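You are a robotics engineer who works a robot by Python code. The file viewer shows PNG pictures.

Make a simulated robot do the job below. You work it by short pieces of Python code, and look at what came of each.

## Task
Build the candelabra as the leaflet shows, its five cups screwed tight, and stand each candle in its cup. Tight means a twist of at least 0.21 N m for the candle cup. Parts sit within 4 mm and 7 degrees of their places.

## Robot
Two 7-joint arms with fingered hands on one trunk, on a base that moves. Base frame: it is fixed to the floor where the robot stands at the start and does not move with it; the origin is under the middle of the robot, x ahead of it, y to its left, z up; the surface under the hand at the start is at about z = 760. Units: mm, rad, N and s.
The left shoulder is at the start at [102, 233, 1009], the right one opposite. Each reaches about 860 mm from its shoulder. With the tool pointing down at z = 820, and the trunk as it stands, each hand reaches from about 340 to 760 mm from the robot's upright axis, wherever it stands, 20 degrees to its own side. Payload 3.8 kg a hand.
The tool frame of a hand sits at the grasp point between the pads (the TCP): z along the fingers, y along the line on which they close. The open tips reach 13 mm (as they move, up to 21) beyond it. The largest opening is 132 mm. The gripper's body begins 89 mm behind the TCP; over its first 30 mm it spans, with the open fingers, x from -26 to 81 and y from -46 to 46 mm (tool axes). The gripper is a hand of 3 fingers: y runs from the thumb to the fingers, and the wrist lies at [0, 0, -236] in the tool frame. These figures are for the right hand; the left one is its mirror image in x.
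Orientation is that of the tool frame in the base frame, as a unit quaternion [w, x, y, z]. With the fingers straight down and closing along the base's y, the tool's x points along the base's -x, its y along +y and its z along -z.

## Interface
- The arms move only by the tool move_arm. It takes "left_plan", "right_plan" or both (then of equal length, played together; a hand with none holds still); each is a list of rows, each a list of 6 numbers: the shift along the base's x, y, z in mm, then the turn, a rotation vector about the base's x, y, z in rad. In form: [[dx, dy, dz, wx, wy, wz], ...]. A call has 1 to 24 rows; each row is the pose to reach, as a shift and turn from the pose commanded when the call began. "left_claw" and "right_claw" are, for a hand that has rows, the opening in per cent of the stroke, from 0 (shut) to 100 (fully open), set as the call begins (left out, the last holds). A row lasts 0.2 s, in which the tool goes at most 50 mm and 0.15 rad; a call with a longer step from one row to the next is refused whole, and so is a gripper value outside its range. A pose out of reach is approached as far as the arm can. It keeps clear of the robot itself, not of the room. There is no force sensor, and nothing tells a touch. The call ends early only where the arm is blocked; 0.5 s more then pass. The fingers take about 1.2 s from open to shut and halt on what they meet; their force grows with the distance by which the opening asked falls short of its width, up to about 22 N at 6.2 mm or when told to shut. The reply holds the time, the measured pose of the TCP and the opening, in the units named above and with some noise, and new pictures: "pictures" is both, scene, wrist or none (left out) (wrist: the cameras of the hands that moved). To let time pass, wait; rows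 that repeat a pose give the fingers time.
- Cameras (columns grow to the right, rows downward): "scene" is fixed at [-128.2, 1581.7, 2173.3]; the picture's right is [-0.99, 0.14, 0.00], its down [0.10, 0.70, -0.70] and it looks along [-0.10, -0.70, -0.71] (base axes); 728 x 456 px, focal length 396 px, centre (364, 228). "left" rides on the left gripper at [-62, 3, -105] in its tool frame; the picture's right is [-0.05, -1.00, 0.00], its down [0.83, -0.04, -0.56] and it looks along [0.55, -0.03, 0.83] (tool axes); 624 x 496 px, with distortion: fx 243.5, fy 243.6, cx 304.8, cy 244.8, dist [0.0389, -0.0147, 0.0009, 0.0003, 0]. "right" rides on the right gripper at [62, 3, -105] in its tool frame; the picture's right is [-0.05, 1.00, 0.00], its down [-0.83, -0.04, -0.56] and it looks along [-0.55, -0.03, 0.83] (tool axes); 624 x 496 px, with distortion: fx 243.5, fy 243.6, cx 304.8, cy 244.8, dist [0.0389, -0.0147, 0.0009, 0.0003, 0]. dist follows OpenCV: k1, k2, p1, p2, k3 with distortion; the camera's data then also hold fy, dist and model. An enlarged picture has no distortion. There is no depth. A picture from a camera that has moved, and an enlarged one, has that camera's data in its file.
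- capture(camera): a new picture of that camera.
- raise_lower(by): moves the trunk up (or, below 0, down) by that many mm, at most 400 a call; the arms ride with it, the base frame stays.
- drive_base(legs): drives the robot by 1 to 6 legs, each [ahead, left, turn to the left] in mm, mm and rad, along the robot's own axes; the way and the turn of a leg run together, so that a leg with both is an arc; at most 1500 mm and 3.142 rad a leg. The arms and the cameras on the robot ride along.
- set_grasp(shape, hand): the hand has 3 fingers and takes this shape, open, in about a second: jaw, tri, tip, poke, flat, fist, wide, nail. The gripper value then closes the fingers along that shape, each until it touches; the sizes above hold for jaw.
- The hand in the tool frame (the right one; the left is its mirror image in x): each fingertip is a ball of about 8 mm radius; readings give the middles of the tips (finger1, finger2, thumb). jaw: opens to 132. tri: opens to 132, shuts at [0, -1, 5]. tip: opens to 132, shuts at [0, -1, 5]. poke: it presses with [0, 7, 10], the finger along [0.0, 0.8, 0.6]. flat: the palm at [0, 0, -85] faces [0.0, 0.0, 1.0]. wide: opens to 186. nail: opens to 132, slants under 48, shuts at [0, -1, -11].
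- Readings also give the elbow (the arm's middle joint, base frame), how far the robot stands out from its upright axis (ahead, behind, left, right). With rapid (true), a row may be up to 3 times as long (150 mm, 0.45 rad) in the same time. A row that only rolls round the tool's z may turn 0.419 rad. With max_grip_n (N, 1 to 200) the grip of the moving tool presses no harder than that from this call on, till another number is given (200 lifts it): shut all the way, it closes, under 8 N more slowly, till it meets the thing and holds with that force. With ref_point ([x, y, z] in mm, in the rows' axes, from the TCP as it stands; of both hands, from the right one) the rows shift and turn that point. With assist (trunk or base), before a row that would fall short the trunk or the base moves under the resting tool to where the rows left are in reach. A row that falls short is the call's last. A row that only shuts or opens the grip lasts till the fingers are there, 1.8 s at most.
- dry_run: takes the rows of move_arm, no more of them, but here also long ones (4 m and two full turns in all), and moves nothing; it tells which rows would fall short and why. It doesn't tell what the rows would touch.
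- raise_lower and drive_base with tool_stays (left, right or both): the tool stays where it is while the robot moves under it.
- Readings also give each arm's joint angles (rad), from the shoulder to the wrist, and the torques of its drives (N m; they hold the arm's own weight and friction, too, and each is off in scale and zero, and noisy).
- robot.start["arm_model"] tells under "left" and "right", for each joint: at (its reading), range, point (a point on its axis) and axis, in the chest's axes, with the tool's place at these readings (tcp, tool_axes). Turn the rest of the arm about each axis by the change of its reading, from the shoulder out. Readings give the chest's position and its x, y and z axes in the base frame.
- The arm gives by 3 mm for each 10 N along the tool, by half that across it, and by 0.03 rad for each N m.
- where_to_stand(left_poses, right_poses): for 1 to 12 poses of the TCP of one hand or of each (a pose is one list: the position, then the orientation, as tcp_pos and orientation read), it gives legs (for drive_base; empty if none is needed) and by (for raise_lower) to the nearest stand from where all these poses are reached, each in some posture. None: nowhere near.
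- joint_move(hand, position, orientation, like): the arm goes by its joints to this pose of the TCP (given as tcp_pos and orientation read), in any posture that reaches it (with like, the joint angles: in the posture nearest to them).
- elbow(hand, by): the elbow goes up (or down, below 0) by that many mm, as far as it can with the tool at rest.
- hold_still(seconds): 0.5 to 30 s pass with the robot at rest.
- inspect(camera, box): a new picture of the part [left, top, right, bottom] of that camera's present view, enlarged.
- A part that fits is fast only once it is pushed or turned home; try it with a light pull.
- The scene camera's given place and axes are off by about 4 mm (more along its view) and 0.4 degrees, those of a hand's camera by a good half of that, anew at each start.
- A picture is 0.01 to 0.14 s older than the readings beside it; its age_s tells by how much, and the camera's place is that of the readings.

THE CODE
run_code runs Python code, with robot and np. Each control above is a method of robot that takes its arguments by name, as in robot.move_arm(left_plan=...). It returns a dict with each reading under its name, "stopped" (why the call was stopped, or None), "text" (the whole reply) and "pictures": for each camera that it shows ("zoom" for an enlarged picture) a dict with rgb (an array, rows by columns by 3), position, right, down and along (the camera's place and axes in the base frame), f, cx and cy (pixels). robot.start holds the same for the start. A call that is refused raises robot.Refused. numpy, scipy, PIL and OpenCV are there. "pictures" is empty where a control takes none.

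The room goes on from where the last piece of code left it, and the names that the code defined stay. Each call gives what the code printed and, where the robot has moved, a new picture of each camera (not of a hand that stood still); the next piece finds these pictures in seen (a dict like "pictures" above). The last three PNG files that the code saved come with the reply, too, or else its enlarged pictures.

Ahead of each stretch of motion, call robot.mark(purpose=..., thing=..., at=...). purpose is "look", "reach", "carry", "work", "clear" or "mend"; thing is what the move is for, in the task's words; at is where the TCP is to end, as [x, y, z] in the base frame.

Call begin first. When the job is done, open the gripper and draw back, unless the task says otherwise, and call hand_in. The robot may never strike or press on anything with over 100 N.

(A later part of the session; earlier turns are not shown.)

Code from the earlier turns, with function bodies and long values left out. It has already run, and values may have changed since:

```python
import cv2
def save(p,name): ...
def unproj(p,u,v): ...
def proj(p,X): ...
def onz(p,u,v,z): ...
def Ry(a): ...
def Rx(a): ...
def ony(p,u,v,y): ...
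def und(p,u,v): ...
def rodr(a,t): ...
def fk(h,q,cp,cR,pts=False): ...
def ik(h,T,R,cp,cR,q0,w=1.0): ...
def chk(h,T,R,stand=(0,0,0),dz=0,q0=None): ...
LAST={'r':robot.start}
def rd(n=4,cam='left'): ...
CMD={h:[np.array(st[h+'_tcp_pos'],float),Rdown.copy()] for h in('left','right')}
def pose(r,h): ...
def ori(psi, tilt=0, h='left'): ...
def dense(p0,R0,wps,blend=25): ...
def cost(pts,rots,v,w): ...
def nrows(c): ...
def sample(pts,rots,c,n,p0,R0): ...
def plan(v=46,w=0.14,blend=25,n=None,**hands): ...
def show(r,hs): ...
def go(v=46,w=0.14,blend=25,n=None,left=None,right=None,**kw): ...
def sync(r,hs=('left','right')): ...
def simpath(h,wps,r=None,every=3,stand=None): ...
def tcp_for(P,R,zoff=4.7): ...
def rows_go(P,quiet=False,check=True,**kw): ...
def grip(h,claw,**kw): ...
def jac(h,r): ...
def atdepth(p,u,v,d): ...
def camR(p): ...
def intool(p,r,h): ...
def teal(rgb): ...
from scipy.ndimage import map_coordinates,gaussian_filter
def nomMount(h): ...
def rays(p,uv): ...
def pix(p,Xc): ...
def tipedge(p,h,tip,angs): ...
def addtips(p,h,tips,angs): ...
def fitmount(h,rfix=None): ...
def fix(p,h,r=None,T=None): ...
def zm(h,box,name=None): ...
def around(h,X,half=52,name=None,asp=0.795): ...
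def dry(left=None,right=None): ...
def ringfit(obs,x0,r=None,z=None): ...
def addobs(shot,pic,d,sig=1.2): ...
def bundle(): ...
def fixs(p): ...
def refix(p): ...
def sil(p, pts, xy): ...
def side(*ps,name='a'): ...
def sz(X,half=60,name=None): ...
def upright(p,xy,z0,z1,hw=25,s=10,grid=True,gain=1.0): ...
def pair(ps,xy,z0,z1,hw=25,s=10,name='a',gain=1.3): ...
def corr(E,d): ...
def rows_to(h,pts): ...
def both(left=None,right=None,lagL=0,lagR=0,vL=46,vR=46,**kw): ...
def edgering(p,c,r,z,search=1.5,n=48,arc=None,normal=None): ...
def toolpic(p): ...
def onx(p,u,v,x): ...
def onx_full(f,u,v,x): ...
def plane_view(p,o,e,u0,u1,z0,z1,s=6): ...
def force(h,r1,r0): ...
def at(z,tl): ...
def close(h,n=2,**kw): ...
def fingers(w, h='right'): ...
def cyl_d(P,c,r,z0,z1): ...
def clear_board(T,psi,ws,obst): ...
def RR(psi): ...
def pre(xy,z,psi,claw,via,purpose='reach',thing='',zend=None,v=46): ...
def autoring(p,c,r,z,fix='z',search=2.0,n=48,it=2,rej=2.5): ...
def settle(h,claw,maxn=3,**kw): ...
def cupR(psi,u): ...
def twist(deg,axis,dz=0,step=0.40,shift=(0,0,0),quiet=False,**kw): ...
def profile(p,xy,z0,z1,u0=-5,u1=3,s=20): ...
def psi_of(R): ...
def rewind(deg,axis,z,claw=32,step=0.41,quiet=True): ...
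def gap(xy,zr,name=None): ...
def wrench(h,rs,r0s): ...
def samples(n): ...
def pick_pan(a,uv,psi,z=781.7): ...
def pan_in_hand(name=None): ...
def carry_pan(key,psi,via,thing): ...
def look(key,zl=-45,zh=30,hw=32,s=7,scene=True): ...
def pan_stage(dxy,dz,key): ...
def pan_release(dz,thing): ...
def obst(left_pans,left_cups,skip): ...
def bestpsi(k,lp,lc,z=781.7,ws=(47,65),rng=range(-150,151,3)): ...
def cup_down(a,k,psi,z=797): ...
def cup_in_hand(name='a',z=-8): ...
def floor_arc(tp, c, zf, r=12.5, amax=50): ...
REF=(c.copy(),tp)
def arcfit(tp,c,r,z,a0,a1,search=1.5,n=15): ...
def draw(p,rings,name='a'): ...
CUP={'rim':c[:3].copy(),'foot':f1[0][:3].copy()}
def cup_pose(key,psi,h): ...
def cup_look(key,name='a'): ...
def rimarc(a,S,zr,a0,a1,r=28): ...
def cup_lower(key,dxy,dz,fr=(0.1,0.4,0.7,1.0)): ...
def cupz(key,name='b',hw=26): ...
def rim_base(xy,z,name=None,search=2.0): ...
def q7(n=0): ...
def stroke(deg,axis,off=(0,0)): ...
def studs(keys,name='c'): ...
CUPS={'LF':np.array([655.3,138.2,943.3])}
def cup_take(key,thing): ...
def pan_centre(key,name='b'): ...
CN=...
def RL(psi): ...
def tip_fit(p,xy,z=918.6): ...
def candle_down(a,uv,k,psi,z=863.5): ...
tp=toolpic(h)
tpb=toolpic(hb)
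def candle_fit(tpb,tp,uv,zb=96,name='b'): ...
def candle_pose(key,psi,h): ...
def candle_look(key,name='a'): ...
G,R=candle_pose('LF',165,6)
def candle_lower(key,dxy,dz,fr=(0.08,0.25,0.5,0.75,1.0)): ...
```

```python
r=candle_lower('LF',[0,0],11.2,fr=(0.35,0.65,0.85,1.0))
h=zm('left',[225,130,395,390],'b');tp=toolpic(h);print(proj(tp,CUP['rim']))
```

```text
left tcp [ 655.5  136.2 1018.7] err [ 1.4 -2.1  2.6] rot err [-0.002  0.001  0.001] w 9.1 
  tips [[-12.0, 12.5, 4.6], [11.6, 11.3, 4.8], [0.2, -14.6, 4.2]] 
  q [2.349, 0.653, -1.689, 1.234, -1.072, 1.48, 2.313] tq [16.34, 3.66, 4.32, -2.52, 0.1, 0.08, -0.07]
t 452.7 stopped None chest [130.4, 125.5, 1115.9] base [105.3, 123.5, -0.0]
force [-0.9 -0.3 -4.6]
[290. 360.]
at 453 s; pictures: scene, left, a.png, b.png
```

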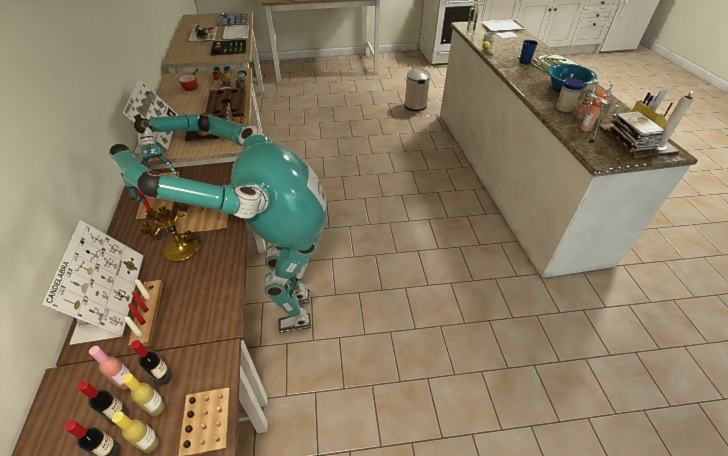

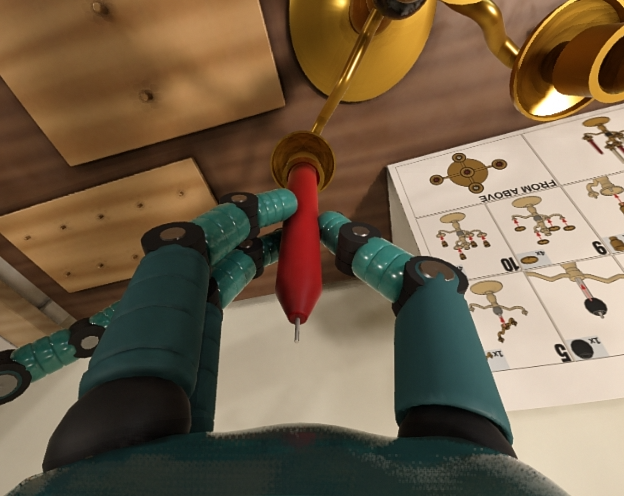

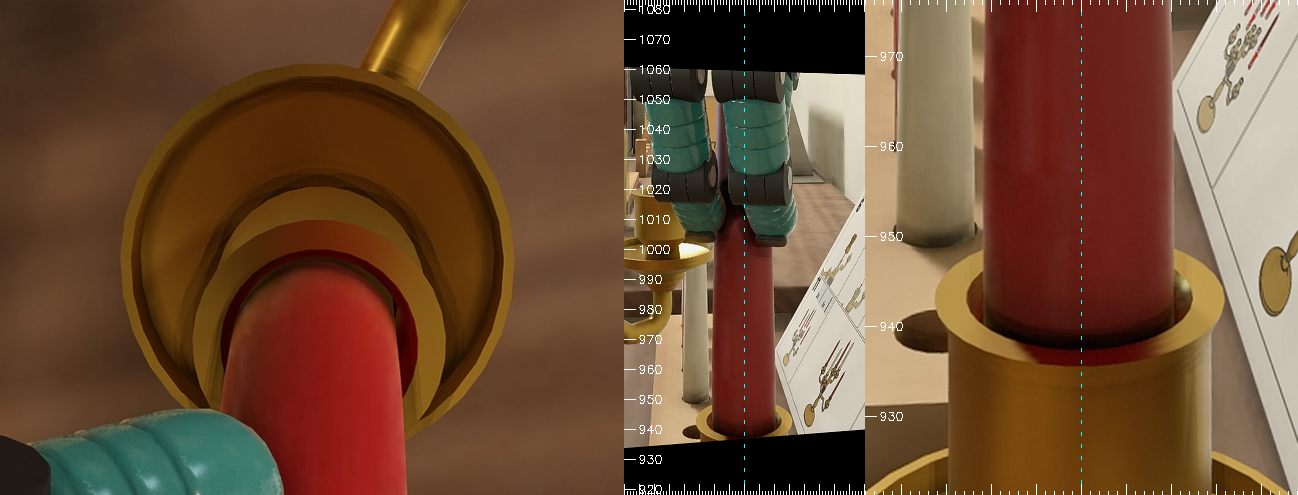

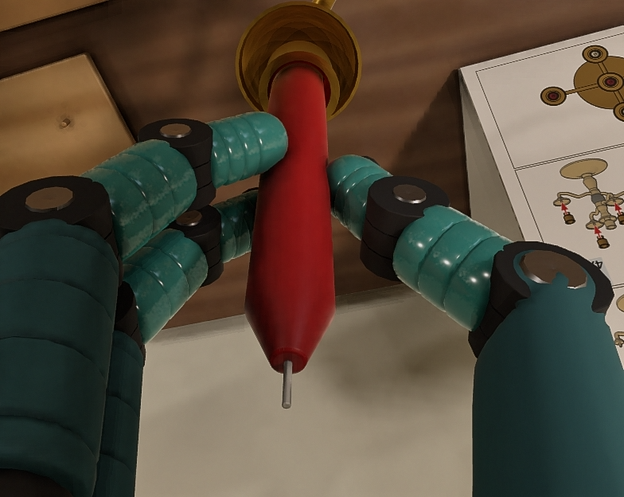

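```python
tpR=REF[1];c0=REF[0]
img=gaussian_filter(tpR['rgb'].astype(float).sum(2),1.0);ts=np.radians(np.linspace(125,235,45));res=[]
for r_ in np.arange(9.5,12.6,0.1):
    for z_ in np.arange(14,27,0.2):
        for dy in (-0.2,0,0.2):
            uv=proj(tpR,np.c_[c0[0]+r_*np.cos(ts),c0[1]+dy+r_*np.sin(ts),np.full(len(ts),c0[2]+z_)])
            res.append((map_coordinates(img,[uv[:,1],uv[:,0]],order=1).mean(),r_,z_,dy))
res.sort();print(np.round(res[:8],1))
im=(255*(tpR['rgb']/255.)**(1/2.4)).astype(np.uint8);pp=dict(tpR);pp['rgb']=im
im=draw(pp,[[c0[0],c0[1]+res[0][3],c0[2]+res[0][2],res[0][1]]])
save(cv2.resize(im[140:380,170:440],None,fx=3,fy=3,interpolation=cv2.INTER_CUBIC),'a.png')
```

```text
[[26.6 10.3 21.6 -0.2]
 [26.6 10.2 21.4 -0.2]
 [26.7  9.5 20.2 -0.2]
 [26.7  9.6 20.4 -0.2]
 [26.7 10.4 21.8 -0.2]
 [26.7 10.1 21.2 -0.2]
 [26.8  9.7 20.6 -0.2]
 [26.8 10.8 22.4 -0.2]]
at 453 s; pictures: a.png
```

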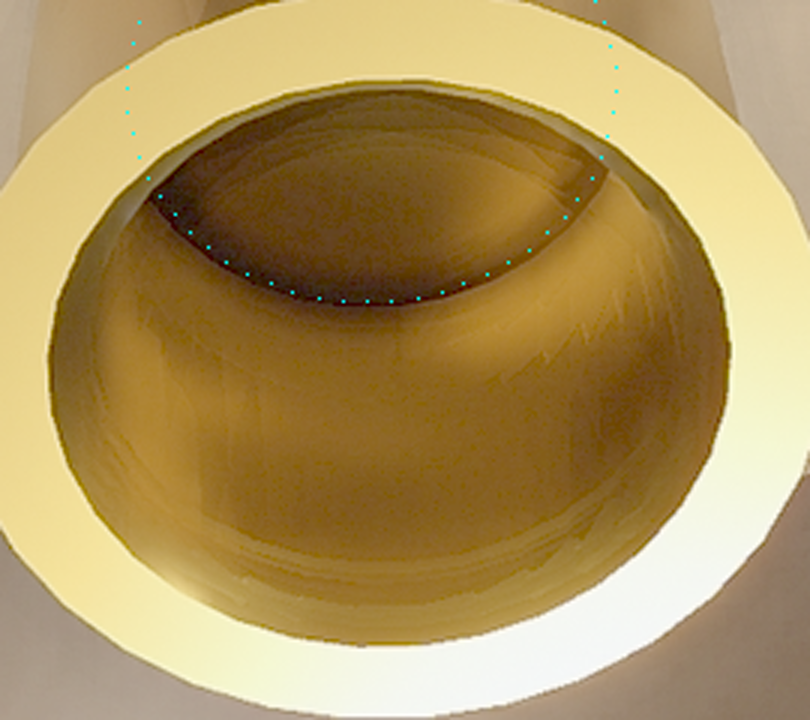

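```python
def candle_release(key,thing):
    S=CUPS[key];robot.mark(purpose='clear',thing=thing,at=(CMD['left'][0]+[0,0,90]).tolist())
    r=grip('left',27,max_grip_n=200)
    h=zm('left',[225,130,395,390],'b');print('tip expected',proj(h,S+[0,0,-22+150]).round())
    b=around('right',S+[0,0,55],95)
    im,e2=upright(b,S[:2],S[2]-25,S[2]+145,40,4,gain=1.3);save(im,'a.png');return h
h=candle_release('LF','first red candle')
```

```text
left tcp [ 654.6  137.  1015. ] err [ 0.5 -1.3 -1.1] rot err [-0.001  0.005  0.001] w 35.9 
  tips [[-12.4, 26.1, 5.3], [12.6, 25.9, 5.2], [-0.2, -27.5, 4.8]] 
  q [2.347, 0.651, -1.691, 1.239, -1.073, 1.477, 2.314] tq [19.51, 4.75, 5.48, -3.57, 0.01, 0.11, -0.07]
t 453.8 stopped None chest [130.8, 125.5, 1115.8] base [105.3, 123.5, -0.0]
tip expected [310. 371.]
at 454 s; pictures: scene, left, b.png, a.png
```

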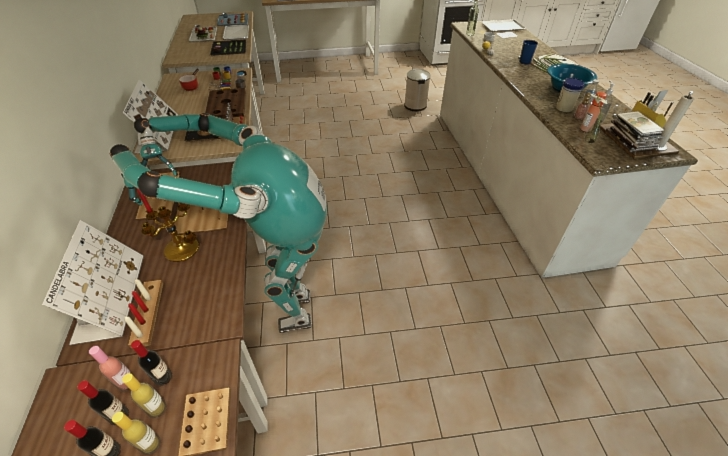

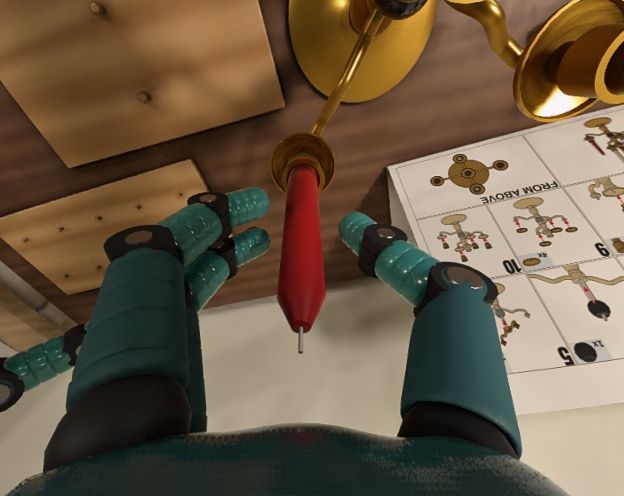

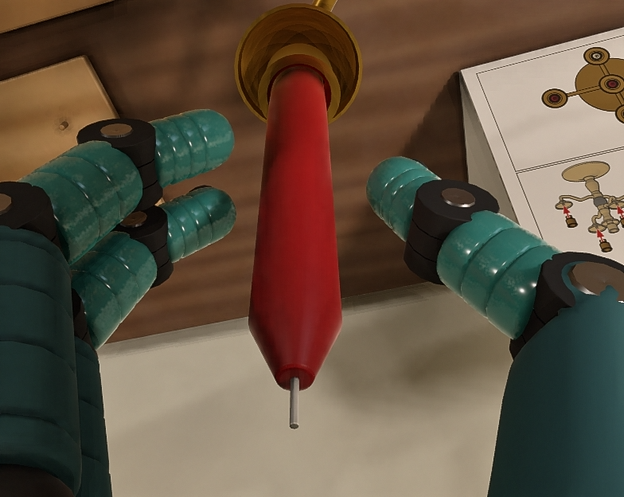

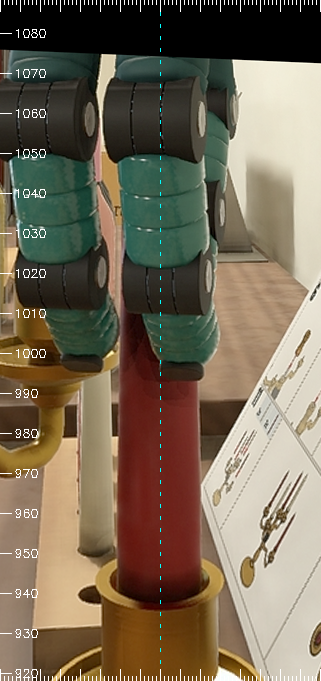

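```python
def next_candle(k,thing,via,psi=130):
    p0=CMD['left'][0]
    r=go(left=[(p0+[0,0,62],None)],v=32,quiet=True)
    robot.mark(purpose='reach',thing=thing,at=[float(CN[k][0]),float(CN[k][1]),864.0])
    r=go(left=[(p0+[0,0,100],None)]+via+[([CN[k][0],CN[k][1]-6,985],RL(psi)),([CN[k][0],CN[k][1]+1.5,945],RL(psi))],v=46,blend=14)
    a=zm('left',[235,150,385,269],'a');print('tip expected',proj(a,[*CN[k],918.6]).round());return a
def placed(keys,name='b'):
    ims=[]
    for k in keys:
        S=CUPS[k];b=around('right',S+[0,0,60],min(100,24000/np.linalg.norm(S[:2]-[645,-120])+8))
        ims.append(upright(b,S[:2],S[2]-15,S[2]+145,24,5,gain=1.3)[0])
    save(np.hstack(ims),name+'.png')
a=next_candle(2,'first white candle',[([650,290,1095],RL(150))])
placed(['LF'])
```

```text
left tcp [626.3 514.4 945.3] err [ 0.  -1.8  0.3] rot err [0.001 0.002 0.001] w 36.3 
  tips [[-12.4, 26.1, 5.3], [12.6, 25.9, 5.2], [-0.2, -27.5, 4.8]] 
  q [2.061, 1.51, -1.702, 1.58, -1.278, 1.429, 1.155] tq [14.42, 2.74, 6.16, -2.27, -0.16, 0.02, -0.06]
t 457.7 stopped None chest [132.8, 125.8, 1115.0] base [105.3, 123.5, -0.0]
tip expected [290. 241.]
at 458 s; pictures: scene, left, a.png, b.png
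```

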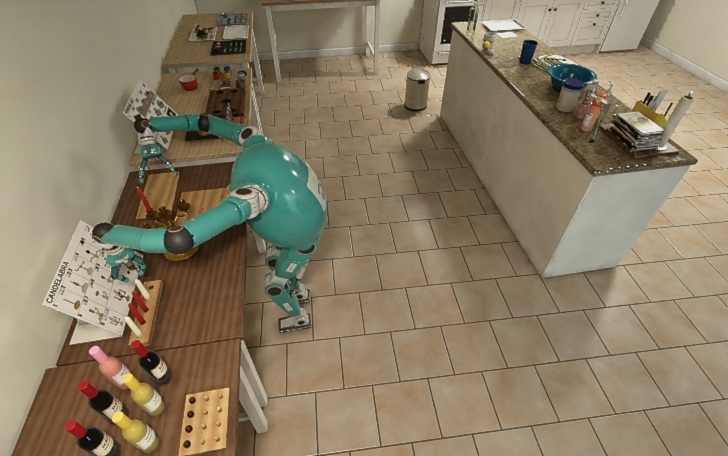

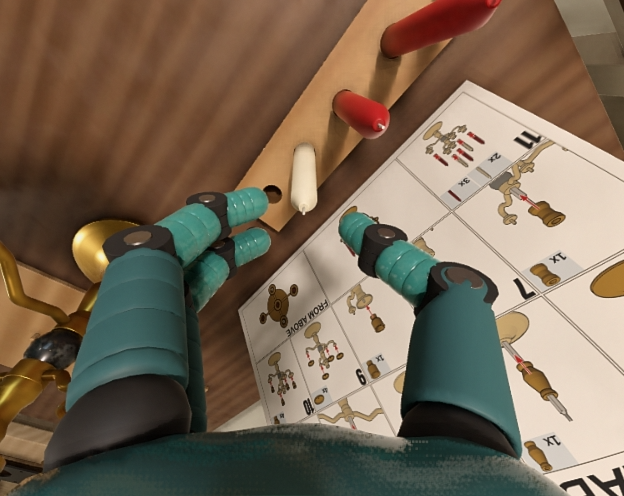

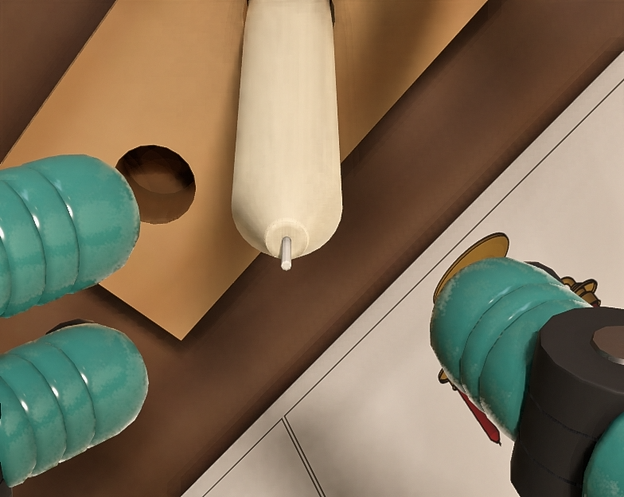

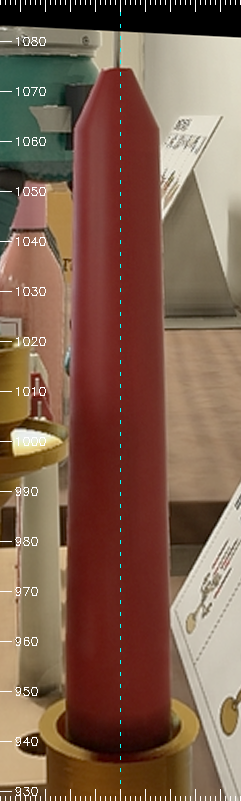

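```python
a3=around('left',[*(CN[2]+[-2.9,57.3]),918],26,'b')
h,tp=candle_down(a,(287,241),2,130)
```

```text
tip [626.  514.3 918.6]
left tcp [626.8 515.5 863.6] err [-0.9 -1.4 -0.1] rot err [0.001 0.002 0.001] w 36.3 
  tips [[-12.4, 26.1, 5.3], [12.6, 25.9, 5.2], [-0.2, -27.5, 4.8]] 
  q [1.976, 1.471, -1.799, 1.597, -1.312, 1.234, 1.168] tq [14.54, 3.47, 5.68, -2.11, -0.08, 0.04, -0.05]
t 459.0 stopped None chest [132.5, 125.0, 1111.0] base [105.3, 123.5, -0.0]
tip expected [286. 362.] hole [295.  96.]
at 459 s; pictures: scene, left, b.png, a.png
```

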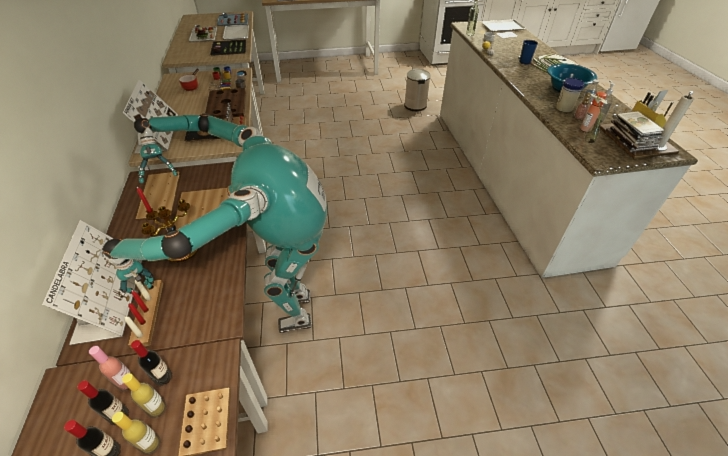

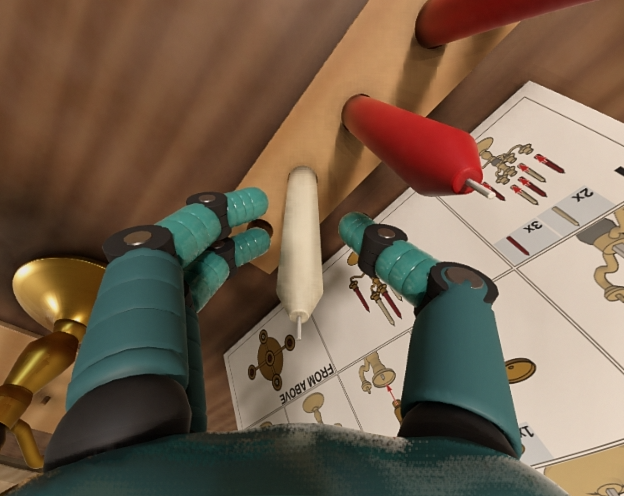

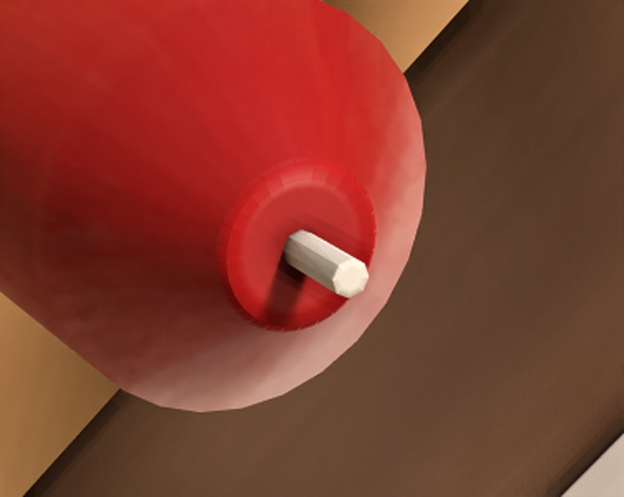

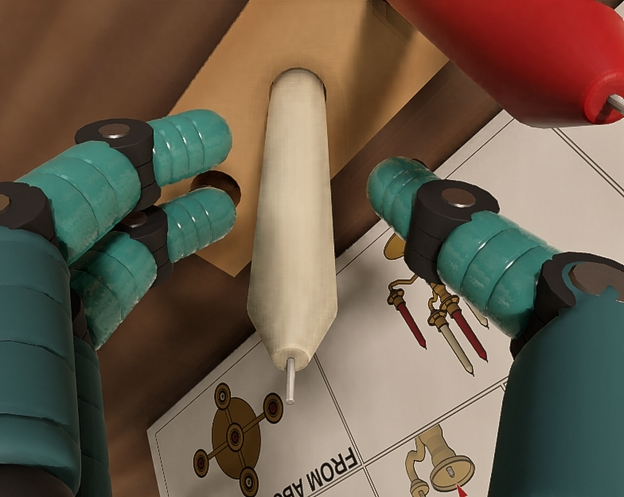

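```python
CN[3]=onz(a3,298,244,918.6)[:2];print(CN[3])
def candle_take(key,thing):
    r=close('left',n=2,max_grip_n=12)
    S=CUPS[key];robot.mark(purpose='carry',thing=thing,at=[float(S[0]),float(S[1]),float(S[2]+75)])
    r=go(left=[(CMD['left'][0]+[0,0,90],None)],v=24)
    assert 6<r['left_width']<12
    h=zm('left',[225,130,395,390],'c');tp=toolpic(h);tpb=toolpic(zm('left',[270,135,335,187]))
    # the wick's foot: darkest/brightest is unreliable, so take the axis through the grip point
    candle_fit(tpb,tp,proj(tp,[0,1.6,-54]),zb=96.3)
    g=np.array([-0.2,1.6,4.7]);CUP['rim']=g+(g-CUP['foot'])*(58.7/91.6)
    print('tip by grip',CUP['rim'].round(1),proj(tp,CUP['rim']).round())
    assert np.linalg.norm(CUP['foot'][:2]-g[:2])<5
candle_take('SN','first white candle')
G,R=candle_pose('SN',165,6)
r=go(left=[([610,480,1050],RL(135)),([535,330,1125],RL(148)),([488,215,1135],RL(160)),(G+[-2,10,22],R),(G,R)],v=44)
c,ft,e2=candle_look('SN')
```

```text
[622.65573509 571.59482247]
left tcp [626.7 515.5 864.1] err [-1.  -1.4  0.4] rot err [0.001 0.002 0.001] w 8.7 
  tips [[-12.4, 12.2, 5.5], [11.7, 13.0, 4.5], [0.4, -14.6, 3.8]] 
  q [1.976, 1.473, -1.799, 1.597, -1.311, 1.234, 1.168] tq [13.88, 2.79, 6.02, -2.19, -0.09, -0.04, -0.05]
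t 460.7 stopped None chest [132.4, 125.0, 1111.0] base [105.3, 123.5, -0.0]
left tcp [628.3 515.6 954.3] err [ 0.6 -1.3  0.6] rot err [ 0.002 -0.001  0.001] w 10.0 
  tips [[-11.8, 11.4, 5.5], [11.7, 13.0, 4.5], [-0.3, -13.7, 4.4]] 
  q [2.11, 1.508, -1.738, 1.562, -1.258, 1.442, 1.141] tq [14.32, 1.18, 6.75, -2.92, 0.04, 0.17, -0.08]
t 462.2 stopped None chest [130.8, 125.7, 1114.0] base [105.3, 123.5, -0.0]
tip [  0.36   1.6  -53.7 ] bottom [ 0.52  0.22 96.3  10.5 ] 0.6 tilt deg [ 0.1 -0.5]
tip by grip [ -0.7   2.5 -54. ] [283. 354.]
left tcp [ 496.7  151.6 1095.7] err [ 0.7 -2.   0. ] rot err [-0.     0.004  0.001] w 8.4 
  tips [[-11.8, 11.4, 5.5], [11.7, 13.0, 4.5], [-0.1, -12.8, 3.5]] 
  q [2.602, 0.913, -1.614, 1.803, -0.888, 1.487, 2.663] tq [14.7, 3.07, 5.57, -4.06, 0.06, 0.05, -0.09]
t 465.4 stopped None chest [132.0, 125.3, 1112.5] base [105.3, 123.5, -0.0]
bottom in tool [-0.69 -0.14] 0.6 bottom [494.2 151.5 999.1] cup [494.1 155.  993.4] cup-bottom [-0.1  3.5 -5.7]
observer right dir [0.88 0.48] centre px 840
at 465 s; pictures: scene, left, c.png, b.png, a.png
```

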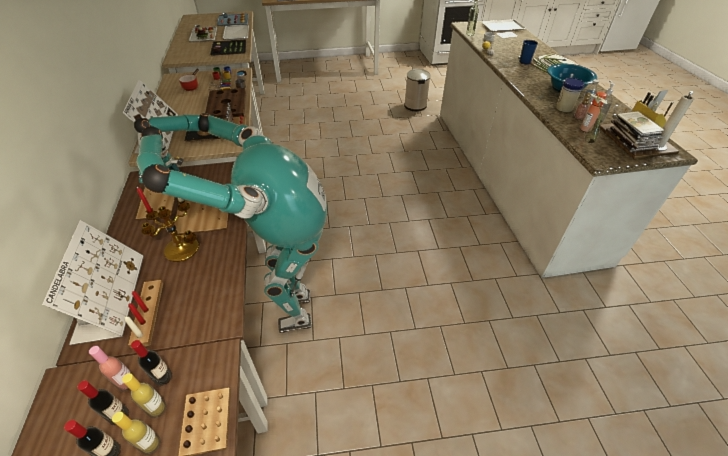

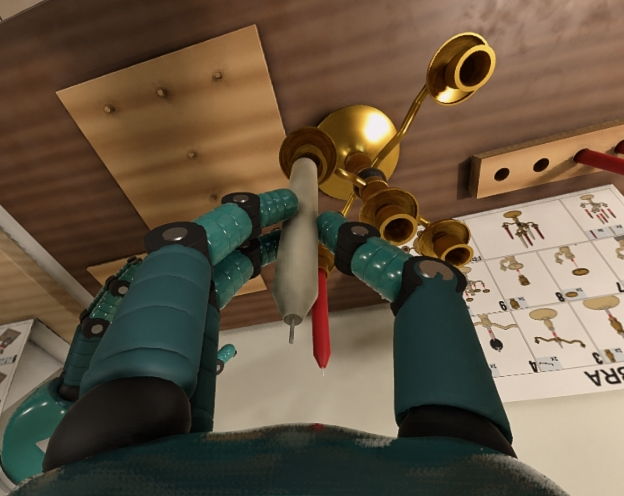

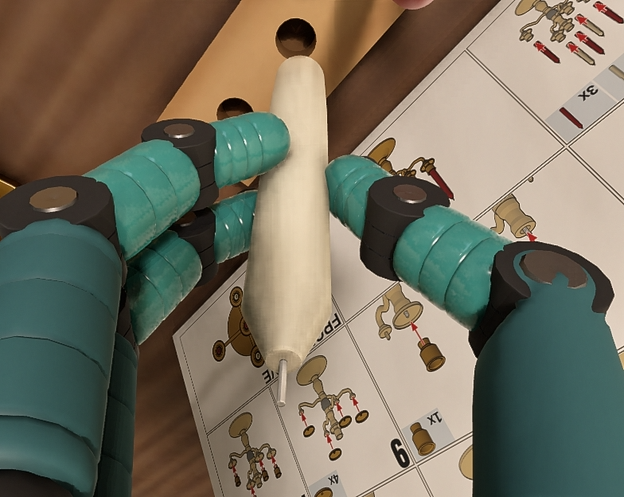

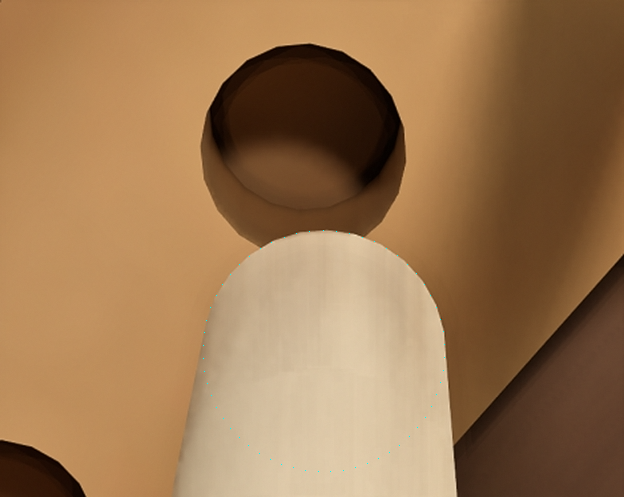

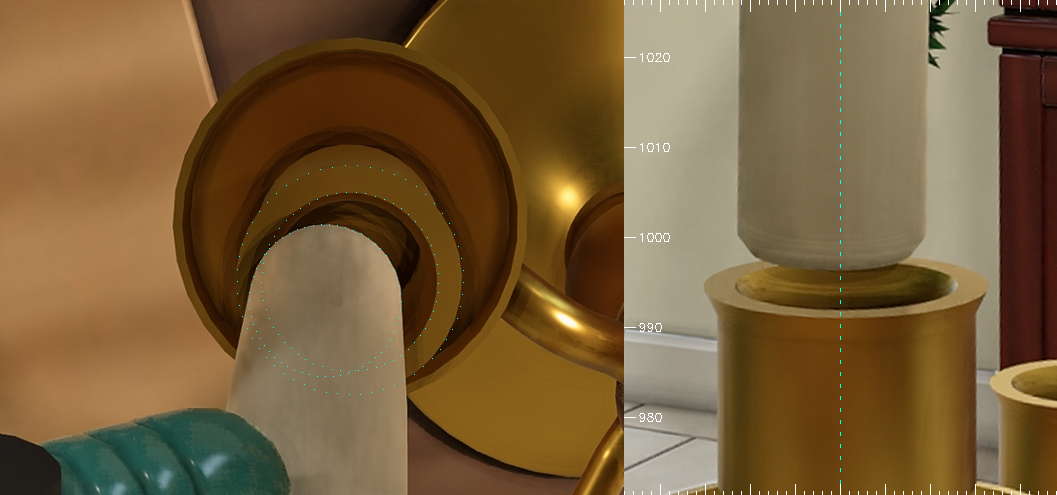

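```python
CUPS['SN'][:2]=[495.2,153.8]
r=candle_lower('SN',[-0.1,3.5],28.6,fr=(0.03,0.13,0.3,0.52,0.74,0.9,1.0))
```

```text
left tcp [ 497.2  155.1 1069.4] err [ 1.3 -2.   2.3] rot err [-0.001  0.002  0.001] w 8.5 
  tips [[-11.8, 11.4, 5.5], [11.7, 11.8, 5.3], [-0.1, -12.8, 3.5]] 
  q [2.566, 0.922, -1.632, 1.862, -0.932, 1.429, 2.686] tq [12.94, 2.36, 4.25, -3.46, -0.02, -0.01, -0.01]
t 467.3 stopped None chest [131.6, 125.3, 1112.6] base [105.3, 123.5, -0.0]
force [ 0.4 -0.2 -4.9]
at 467 s; pictures: scene, left, a.png
```

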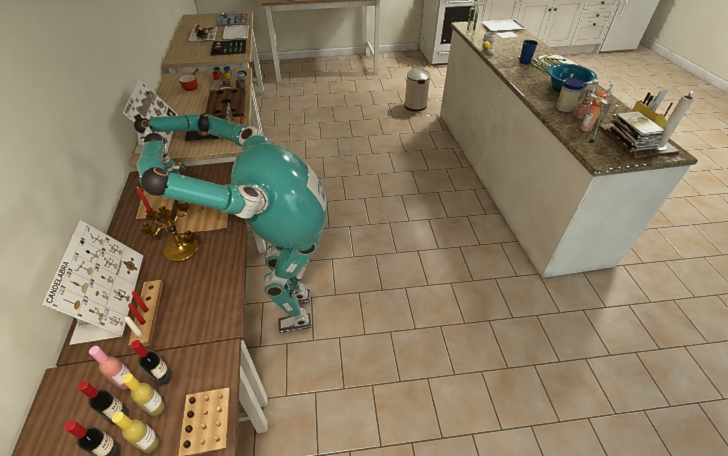

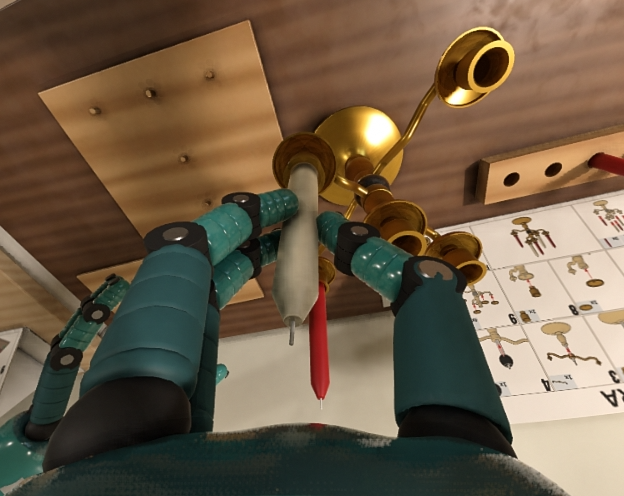

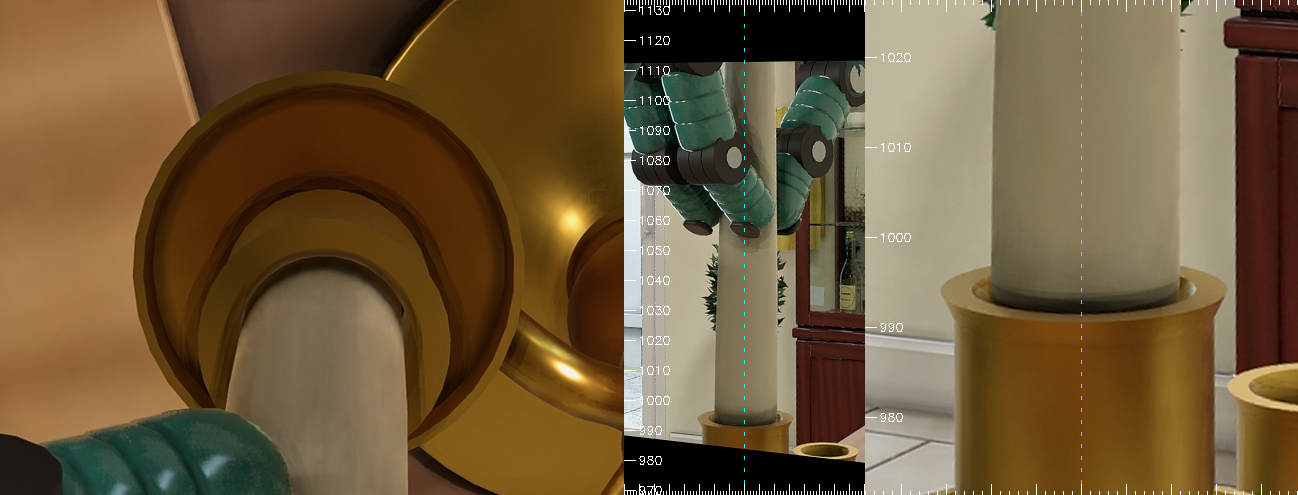

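```python
h=candle_release('SN','first white candle')
a=next_candle(3,'second red candle',[([530,290,1140],RL(152))])
placed(['LF','SN'])
```

```text
left tcp [ 496.7  155.4 1067.3] err [ 0.8 -1.7  0.2] rot err [-0.     0.004  0.001] w 35.2 
  tips [[-12.7, 25.7, 4.9], [11.7, 25.8, 4.7], [0.5, -26.6, 3.7]] 
  q [2.564, 0.922, -1.634, 1.866, -0.934, 1.426, 2.688] tq [14.81, 2.34, 5.27, -4.47, 0.05, 0.09, -0.07]
t 468.5 stopped None chest [131.9, 125.3, 1112.5] base [105.3, 123.5, -0.0]
tip expected [284. 350.]
left tcp [623.4 571.  945.9] err [ 0.7 -2.1  0.9] rot err [0.002 0.004 0.002] w 35.6 
  tips [[-12.7, 25.7, 4.9], [11.7, 25.8, 4.7], [0.5, -26.6, 3.7]] 
  q [2.072, 1.569, -1.756, 1.484, -1.26, 1.433, 0.993] tq [14.07, 2.16, 6.13, -2.32, -0.17, 0.1, 0.0]
t 472.6 stopped None chest [131.7, 125.2, 1113.7] base [105.3, 123.5, -0.0]
tip expected [278. 236.]
at 473 s; pictures: scene, left, a.png, b.png
```

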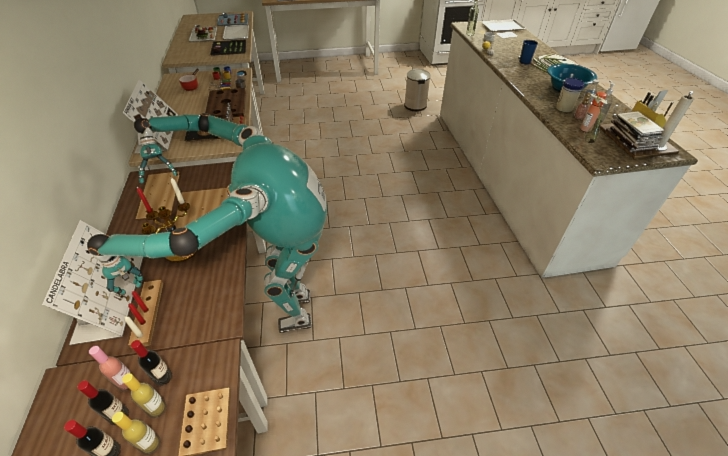

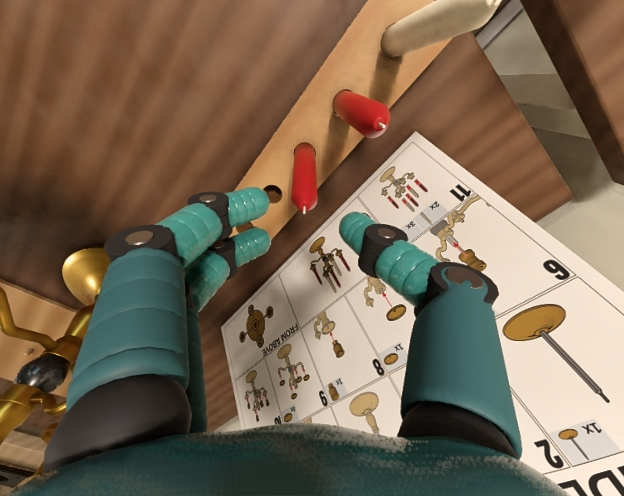

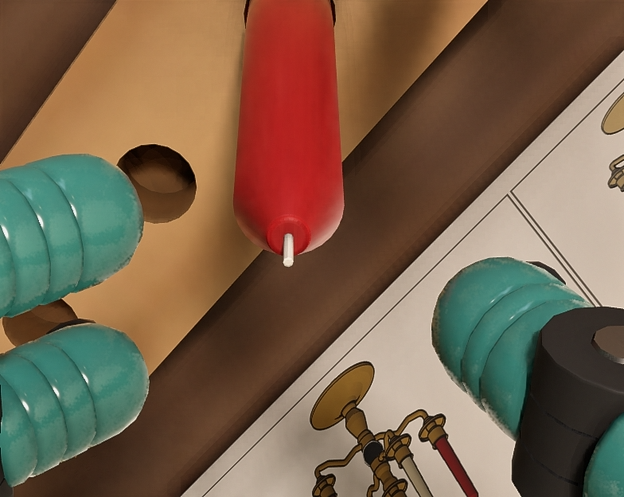

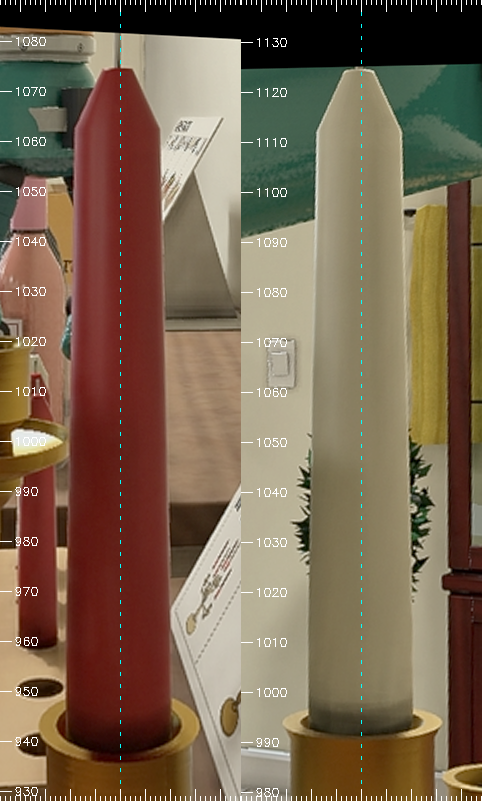

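```python
a4=around('left',[*(CN[3]+[-2.9,57.3]),918],26,'b')
h,tp=candle_down(a,(288.5,236.5),3,130)
```

```text
tip [623.7 572.6 918.6]
left tcp [624.7 573.9 862.3] err [ 0.2 -0.7 -1. ] rot err [0.002 0.004 0.002] w 35.6 
  tips [[-12.7, 25.7, 4.9], [11.7, 25.8, 4.7], [0.5, -26.6, 3.7]] 
  q [1.906, 1.525, -1.778, 1.491, -1.29, 1.241, 0.998] tq [13.67, 4.06, 5.85, -2.44, -0.09, 0.02, -0.01]
t 474.0 stopped None chest [131.6, 125.2, 1113.7] base [105.3, 123.5, -0.0]
tip expected [286. 362.] hole [295.  96.]
at 474 s; pictures: scene, left, b.png, a.png
```

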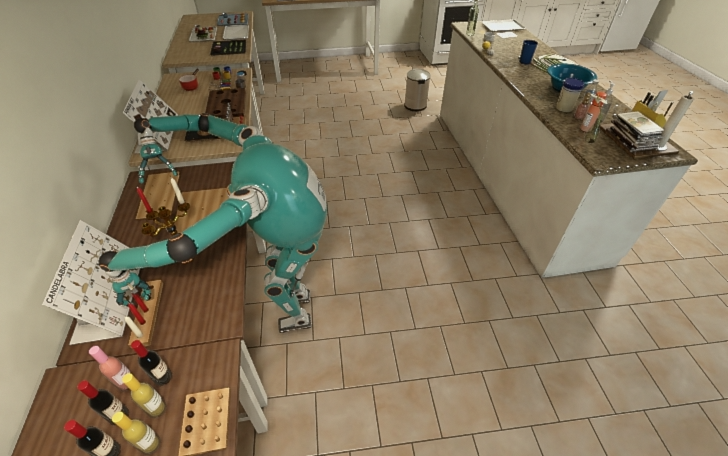

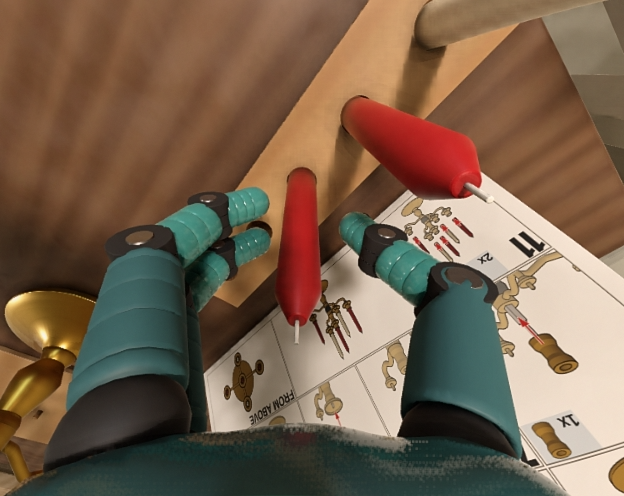

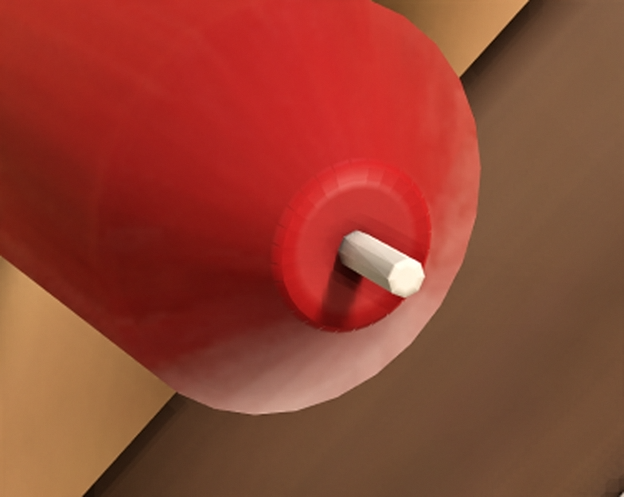

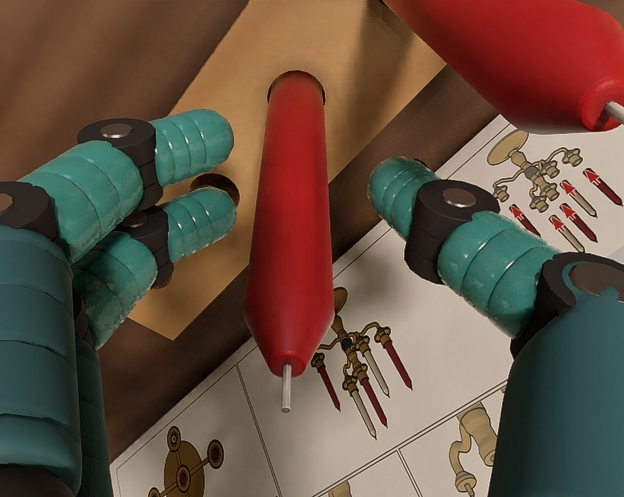

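```python
CN[4]=onz(a4,353,245,918.6)[:2];CN[5]=CN[4]+(CN[4]-CN[1])/3;print(CN)
candle_take('LN','second red candle')
G,R=candle_pose('LN',165,5.5)
r=go(left=[([590,520,1030],RL(137)),([490,360,1075],RL(156)),(G+[4,8,22],R),(G,R)],v=44)
c,ft,e2=candle_look('LN')
```

```text
{1: array([629.10974896, 458.14238731]), 2: array([626.00605309, 514.34797295]), 3: array([623.73112251, 572.58096838]), 4: array([620.59841102, 629.96933252]), 5: array([617.76129837, 687.24498093])}
left tcp [624.8 574.  862.7] err [ 0.3 -0.6 -0.6] rot err [0.002 0.004 0.004] w 9.0 
  tips [[-11.9, 10.7, 4.9], [11.7, 11.8, 4.8], [0.6, -14.5, 4.6]] 
  q [1.908, 1.527, -1.778, 1.491, -1.29, 1.241, 0.998] tq [13.41, 3.37, 5.97, -2.72, -0.04, 0.03, 0.0]
t 475.7 stopped None chest [131.6, 125.2, 1113.7] base [105.3, 123.5, -0.0]
left tcp [624.5 572.8 953.8] err [-0.  -1.8  0.5] rot err [0.001 0.002 0.004] w 8.8 
  tips [[-11.5, 10.7, 5.2], [11.7, 11.8, 4.8], [0.6, -14.5, 4.6]] 
  q [2.072, 1.569, -1.737, 1.466, -1.26, 1.456, 0.983] tq [13.21, 1.42, 6.2, -2.68, -0.03, 0.08, -0.03]
t 477.2 stopped None chest [131.5, 125.3, 1114.1] base [105.3, 123.5, -0.0]
tip [  0.36   1.6  -53.7 ] bottom [ 0.09  0.41 96.3  10.5 ] 0.7 tilt deg [-0.1 -0.5]
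tip by grip [ -0.4   2.4 -54. ] [284. 355.]
left tcp [ 458.4  302.  1045.6] err [ 1.3 -2.6  0.5] rot err [ 0.004  0.002 -0.001] w 8.8 
  tips [[-11.5, 10.7, 5.2], [11.7, 11.8, 4.8], [0.6, -14.5, 4.6]] 
  q [2.492, 1.415, -1.614, 2.234, -1.014, 1.499, 2.587] tq [10.81, -0.34, 5.45, -4.35, 0.04, 0.09, -0.1]
t 479.8 stopped None chest [132.9, 126.2, 1111.0] base [105.3, 123.5, -0.0]
bottom in tool [0.16 0.56] 0.3 bottom [457.2 301.4 948.8] cup [456.6 305.5 943.3] cup-bottom [-0.6  4.1 -5.5]
observer right dir [0.91 0.41] centre px 840
at 480 s; pictures: scene, left, c.png, b.png, a.png
```

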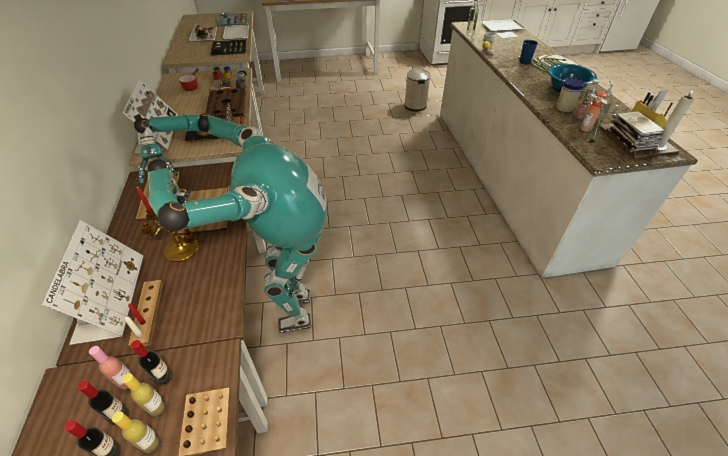

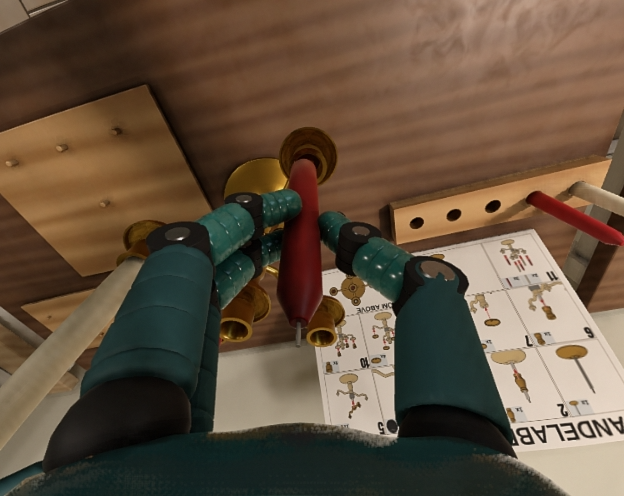

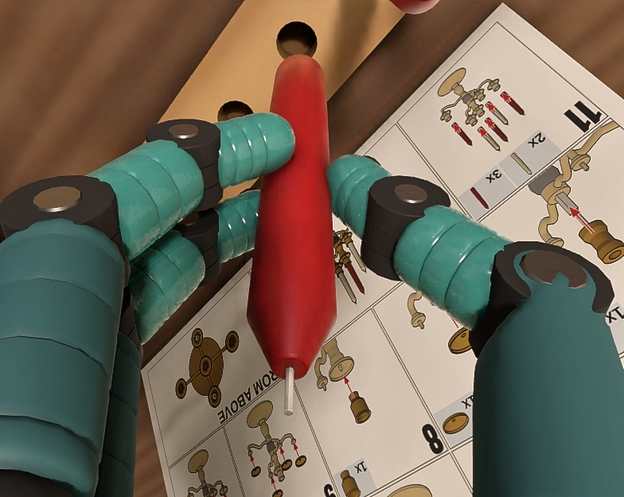

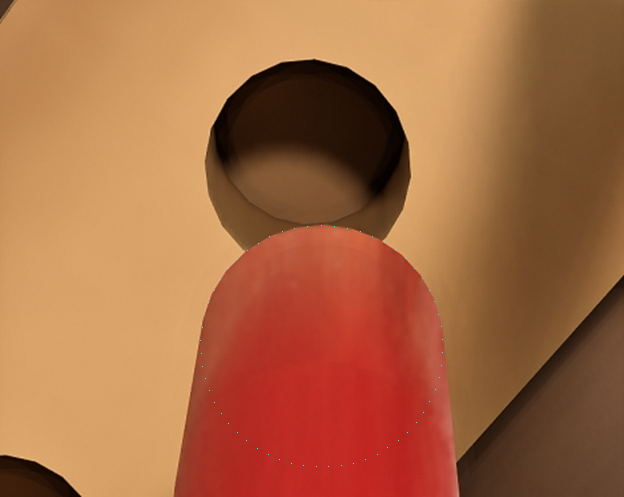

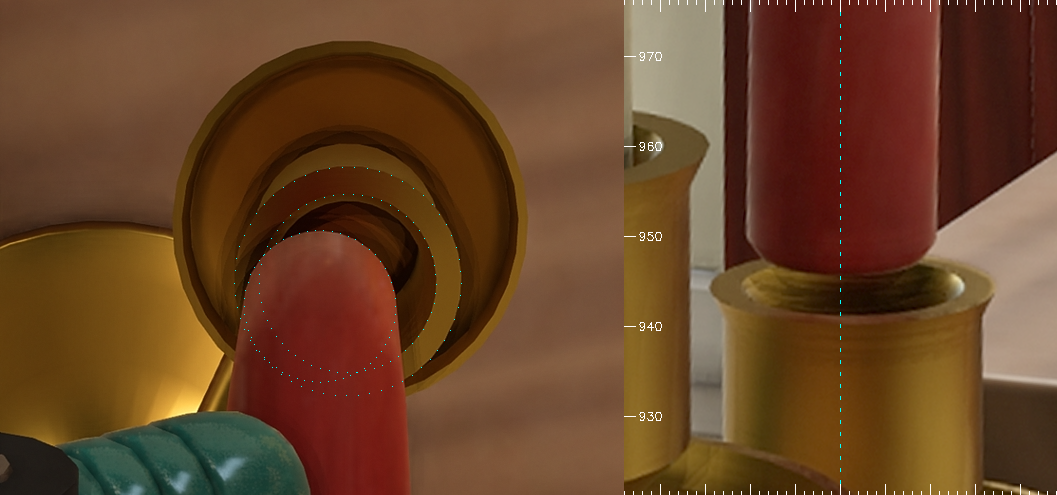

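```python
CUPS['LN'][:2]=[456.8,305.0]
r=candle_lower('LN',[-0.6,4.0],28.2,fr=(0.02,0.1,0.28,0.52,0.74,0.9,1.0))
```

```text
left tcp [ 457.   306.4 1016.8] err [ 0.5 -2.2 -0.1] rot err [ 0.004 -0.    -0.003] w 9.2 
  tips [[-12.3, 10.6, 3.6], [11.9, 11.0, 4.9], [0.6, -14.5, 4.6]] 
  q [2.436, 1.428, -1.632, 2.285, -1.077, 1.445, 2.602] tq [10.6, -1.53, 4.59, -2.83, 0.01, -0.01, -0.03]
t 481.5 stopped None chest [132.6, 126.2, 1111.1] base [105.3, 123.5, -0.0]
force [ 0.  -0.5 -4. ]
at 482 s; pictures: scene, left, a.png
```

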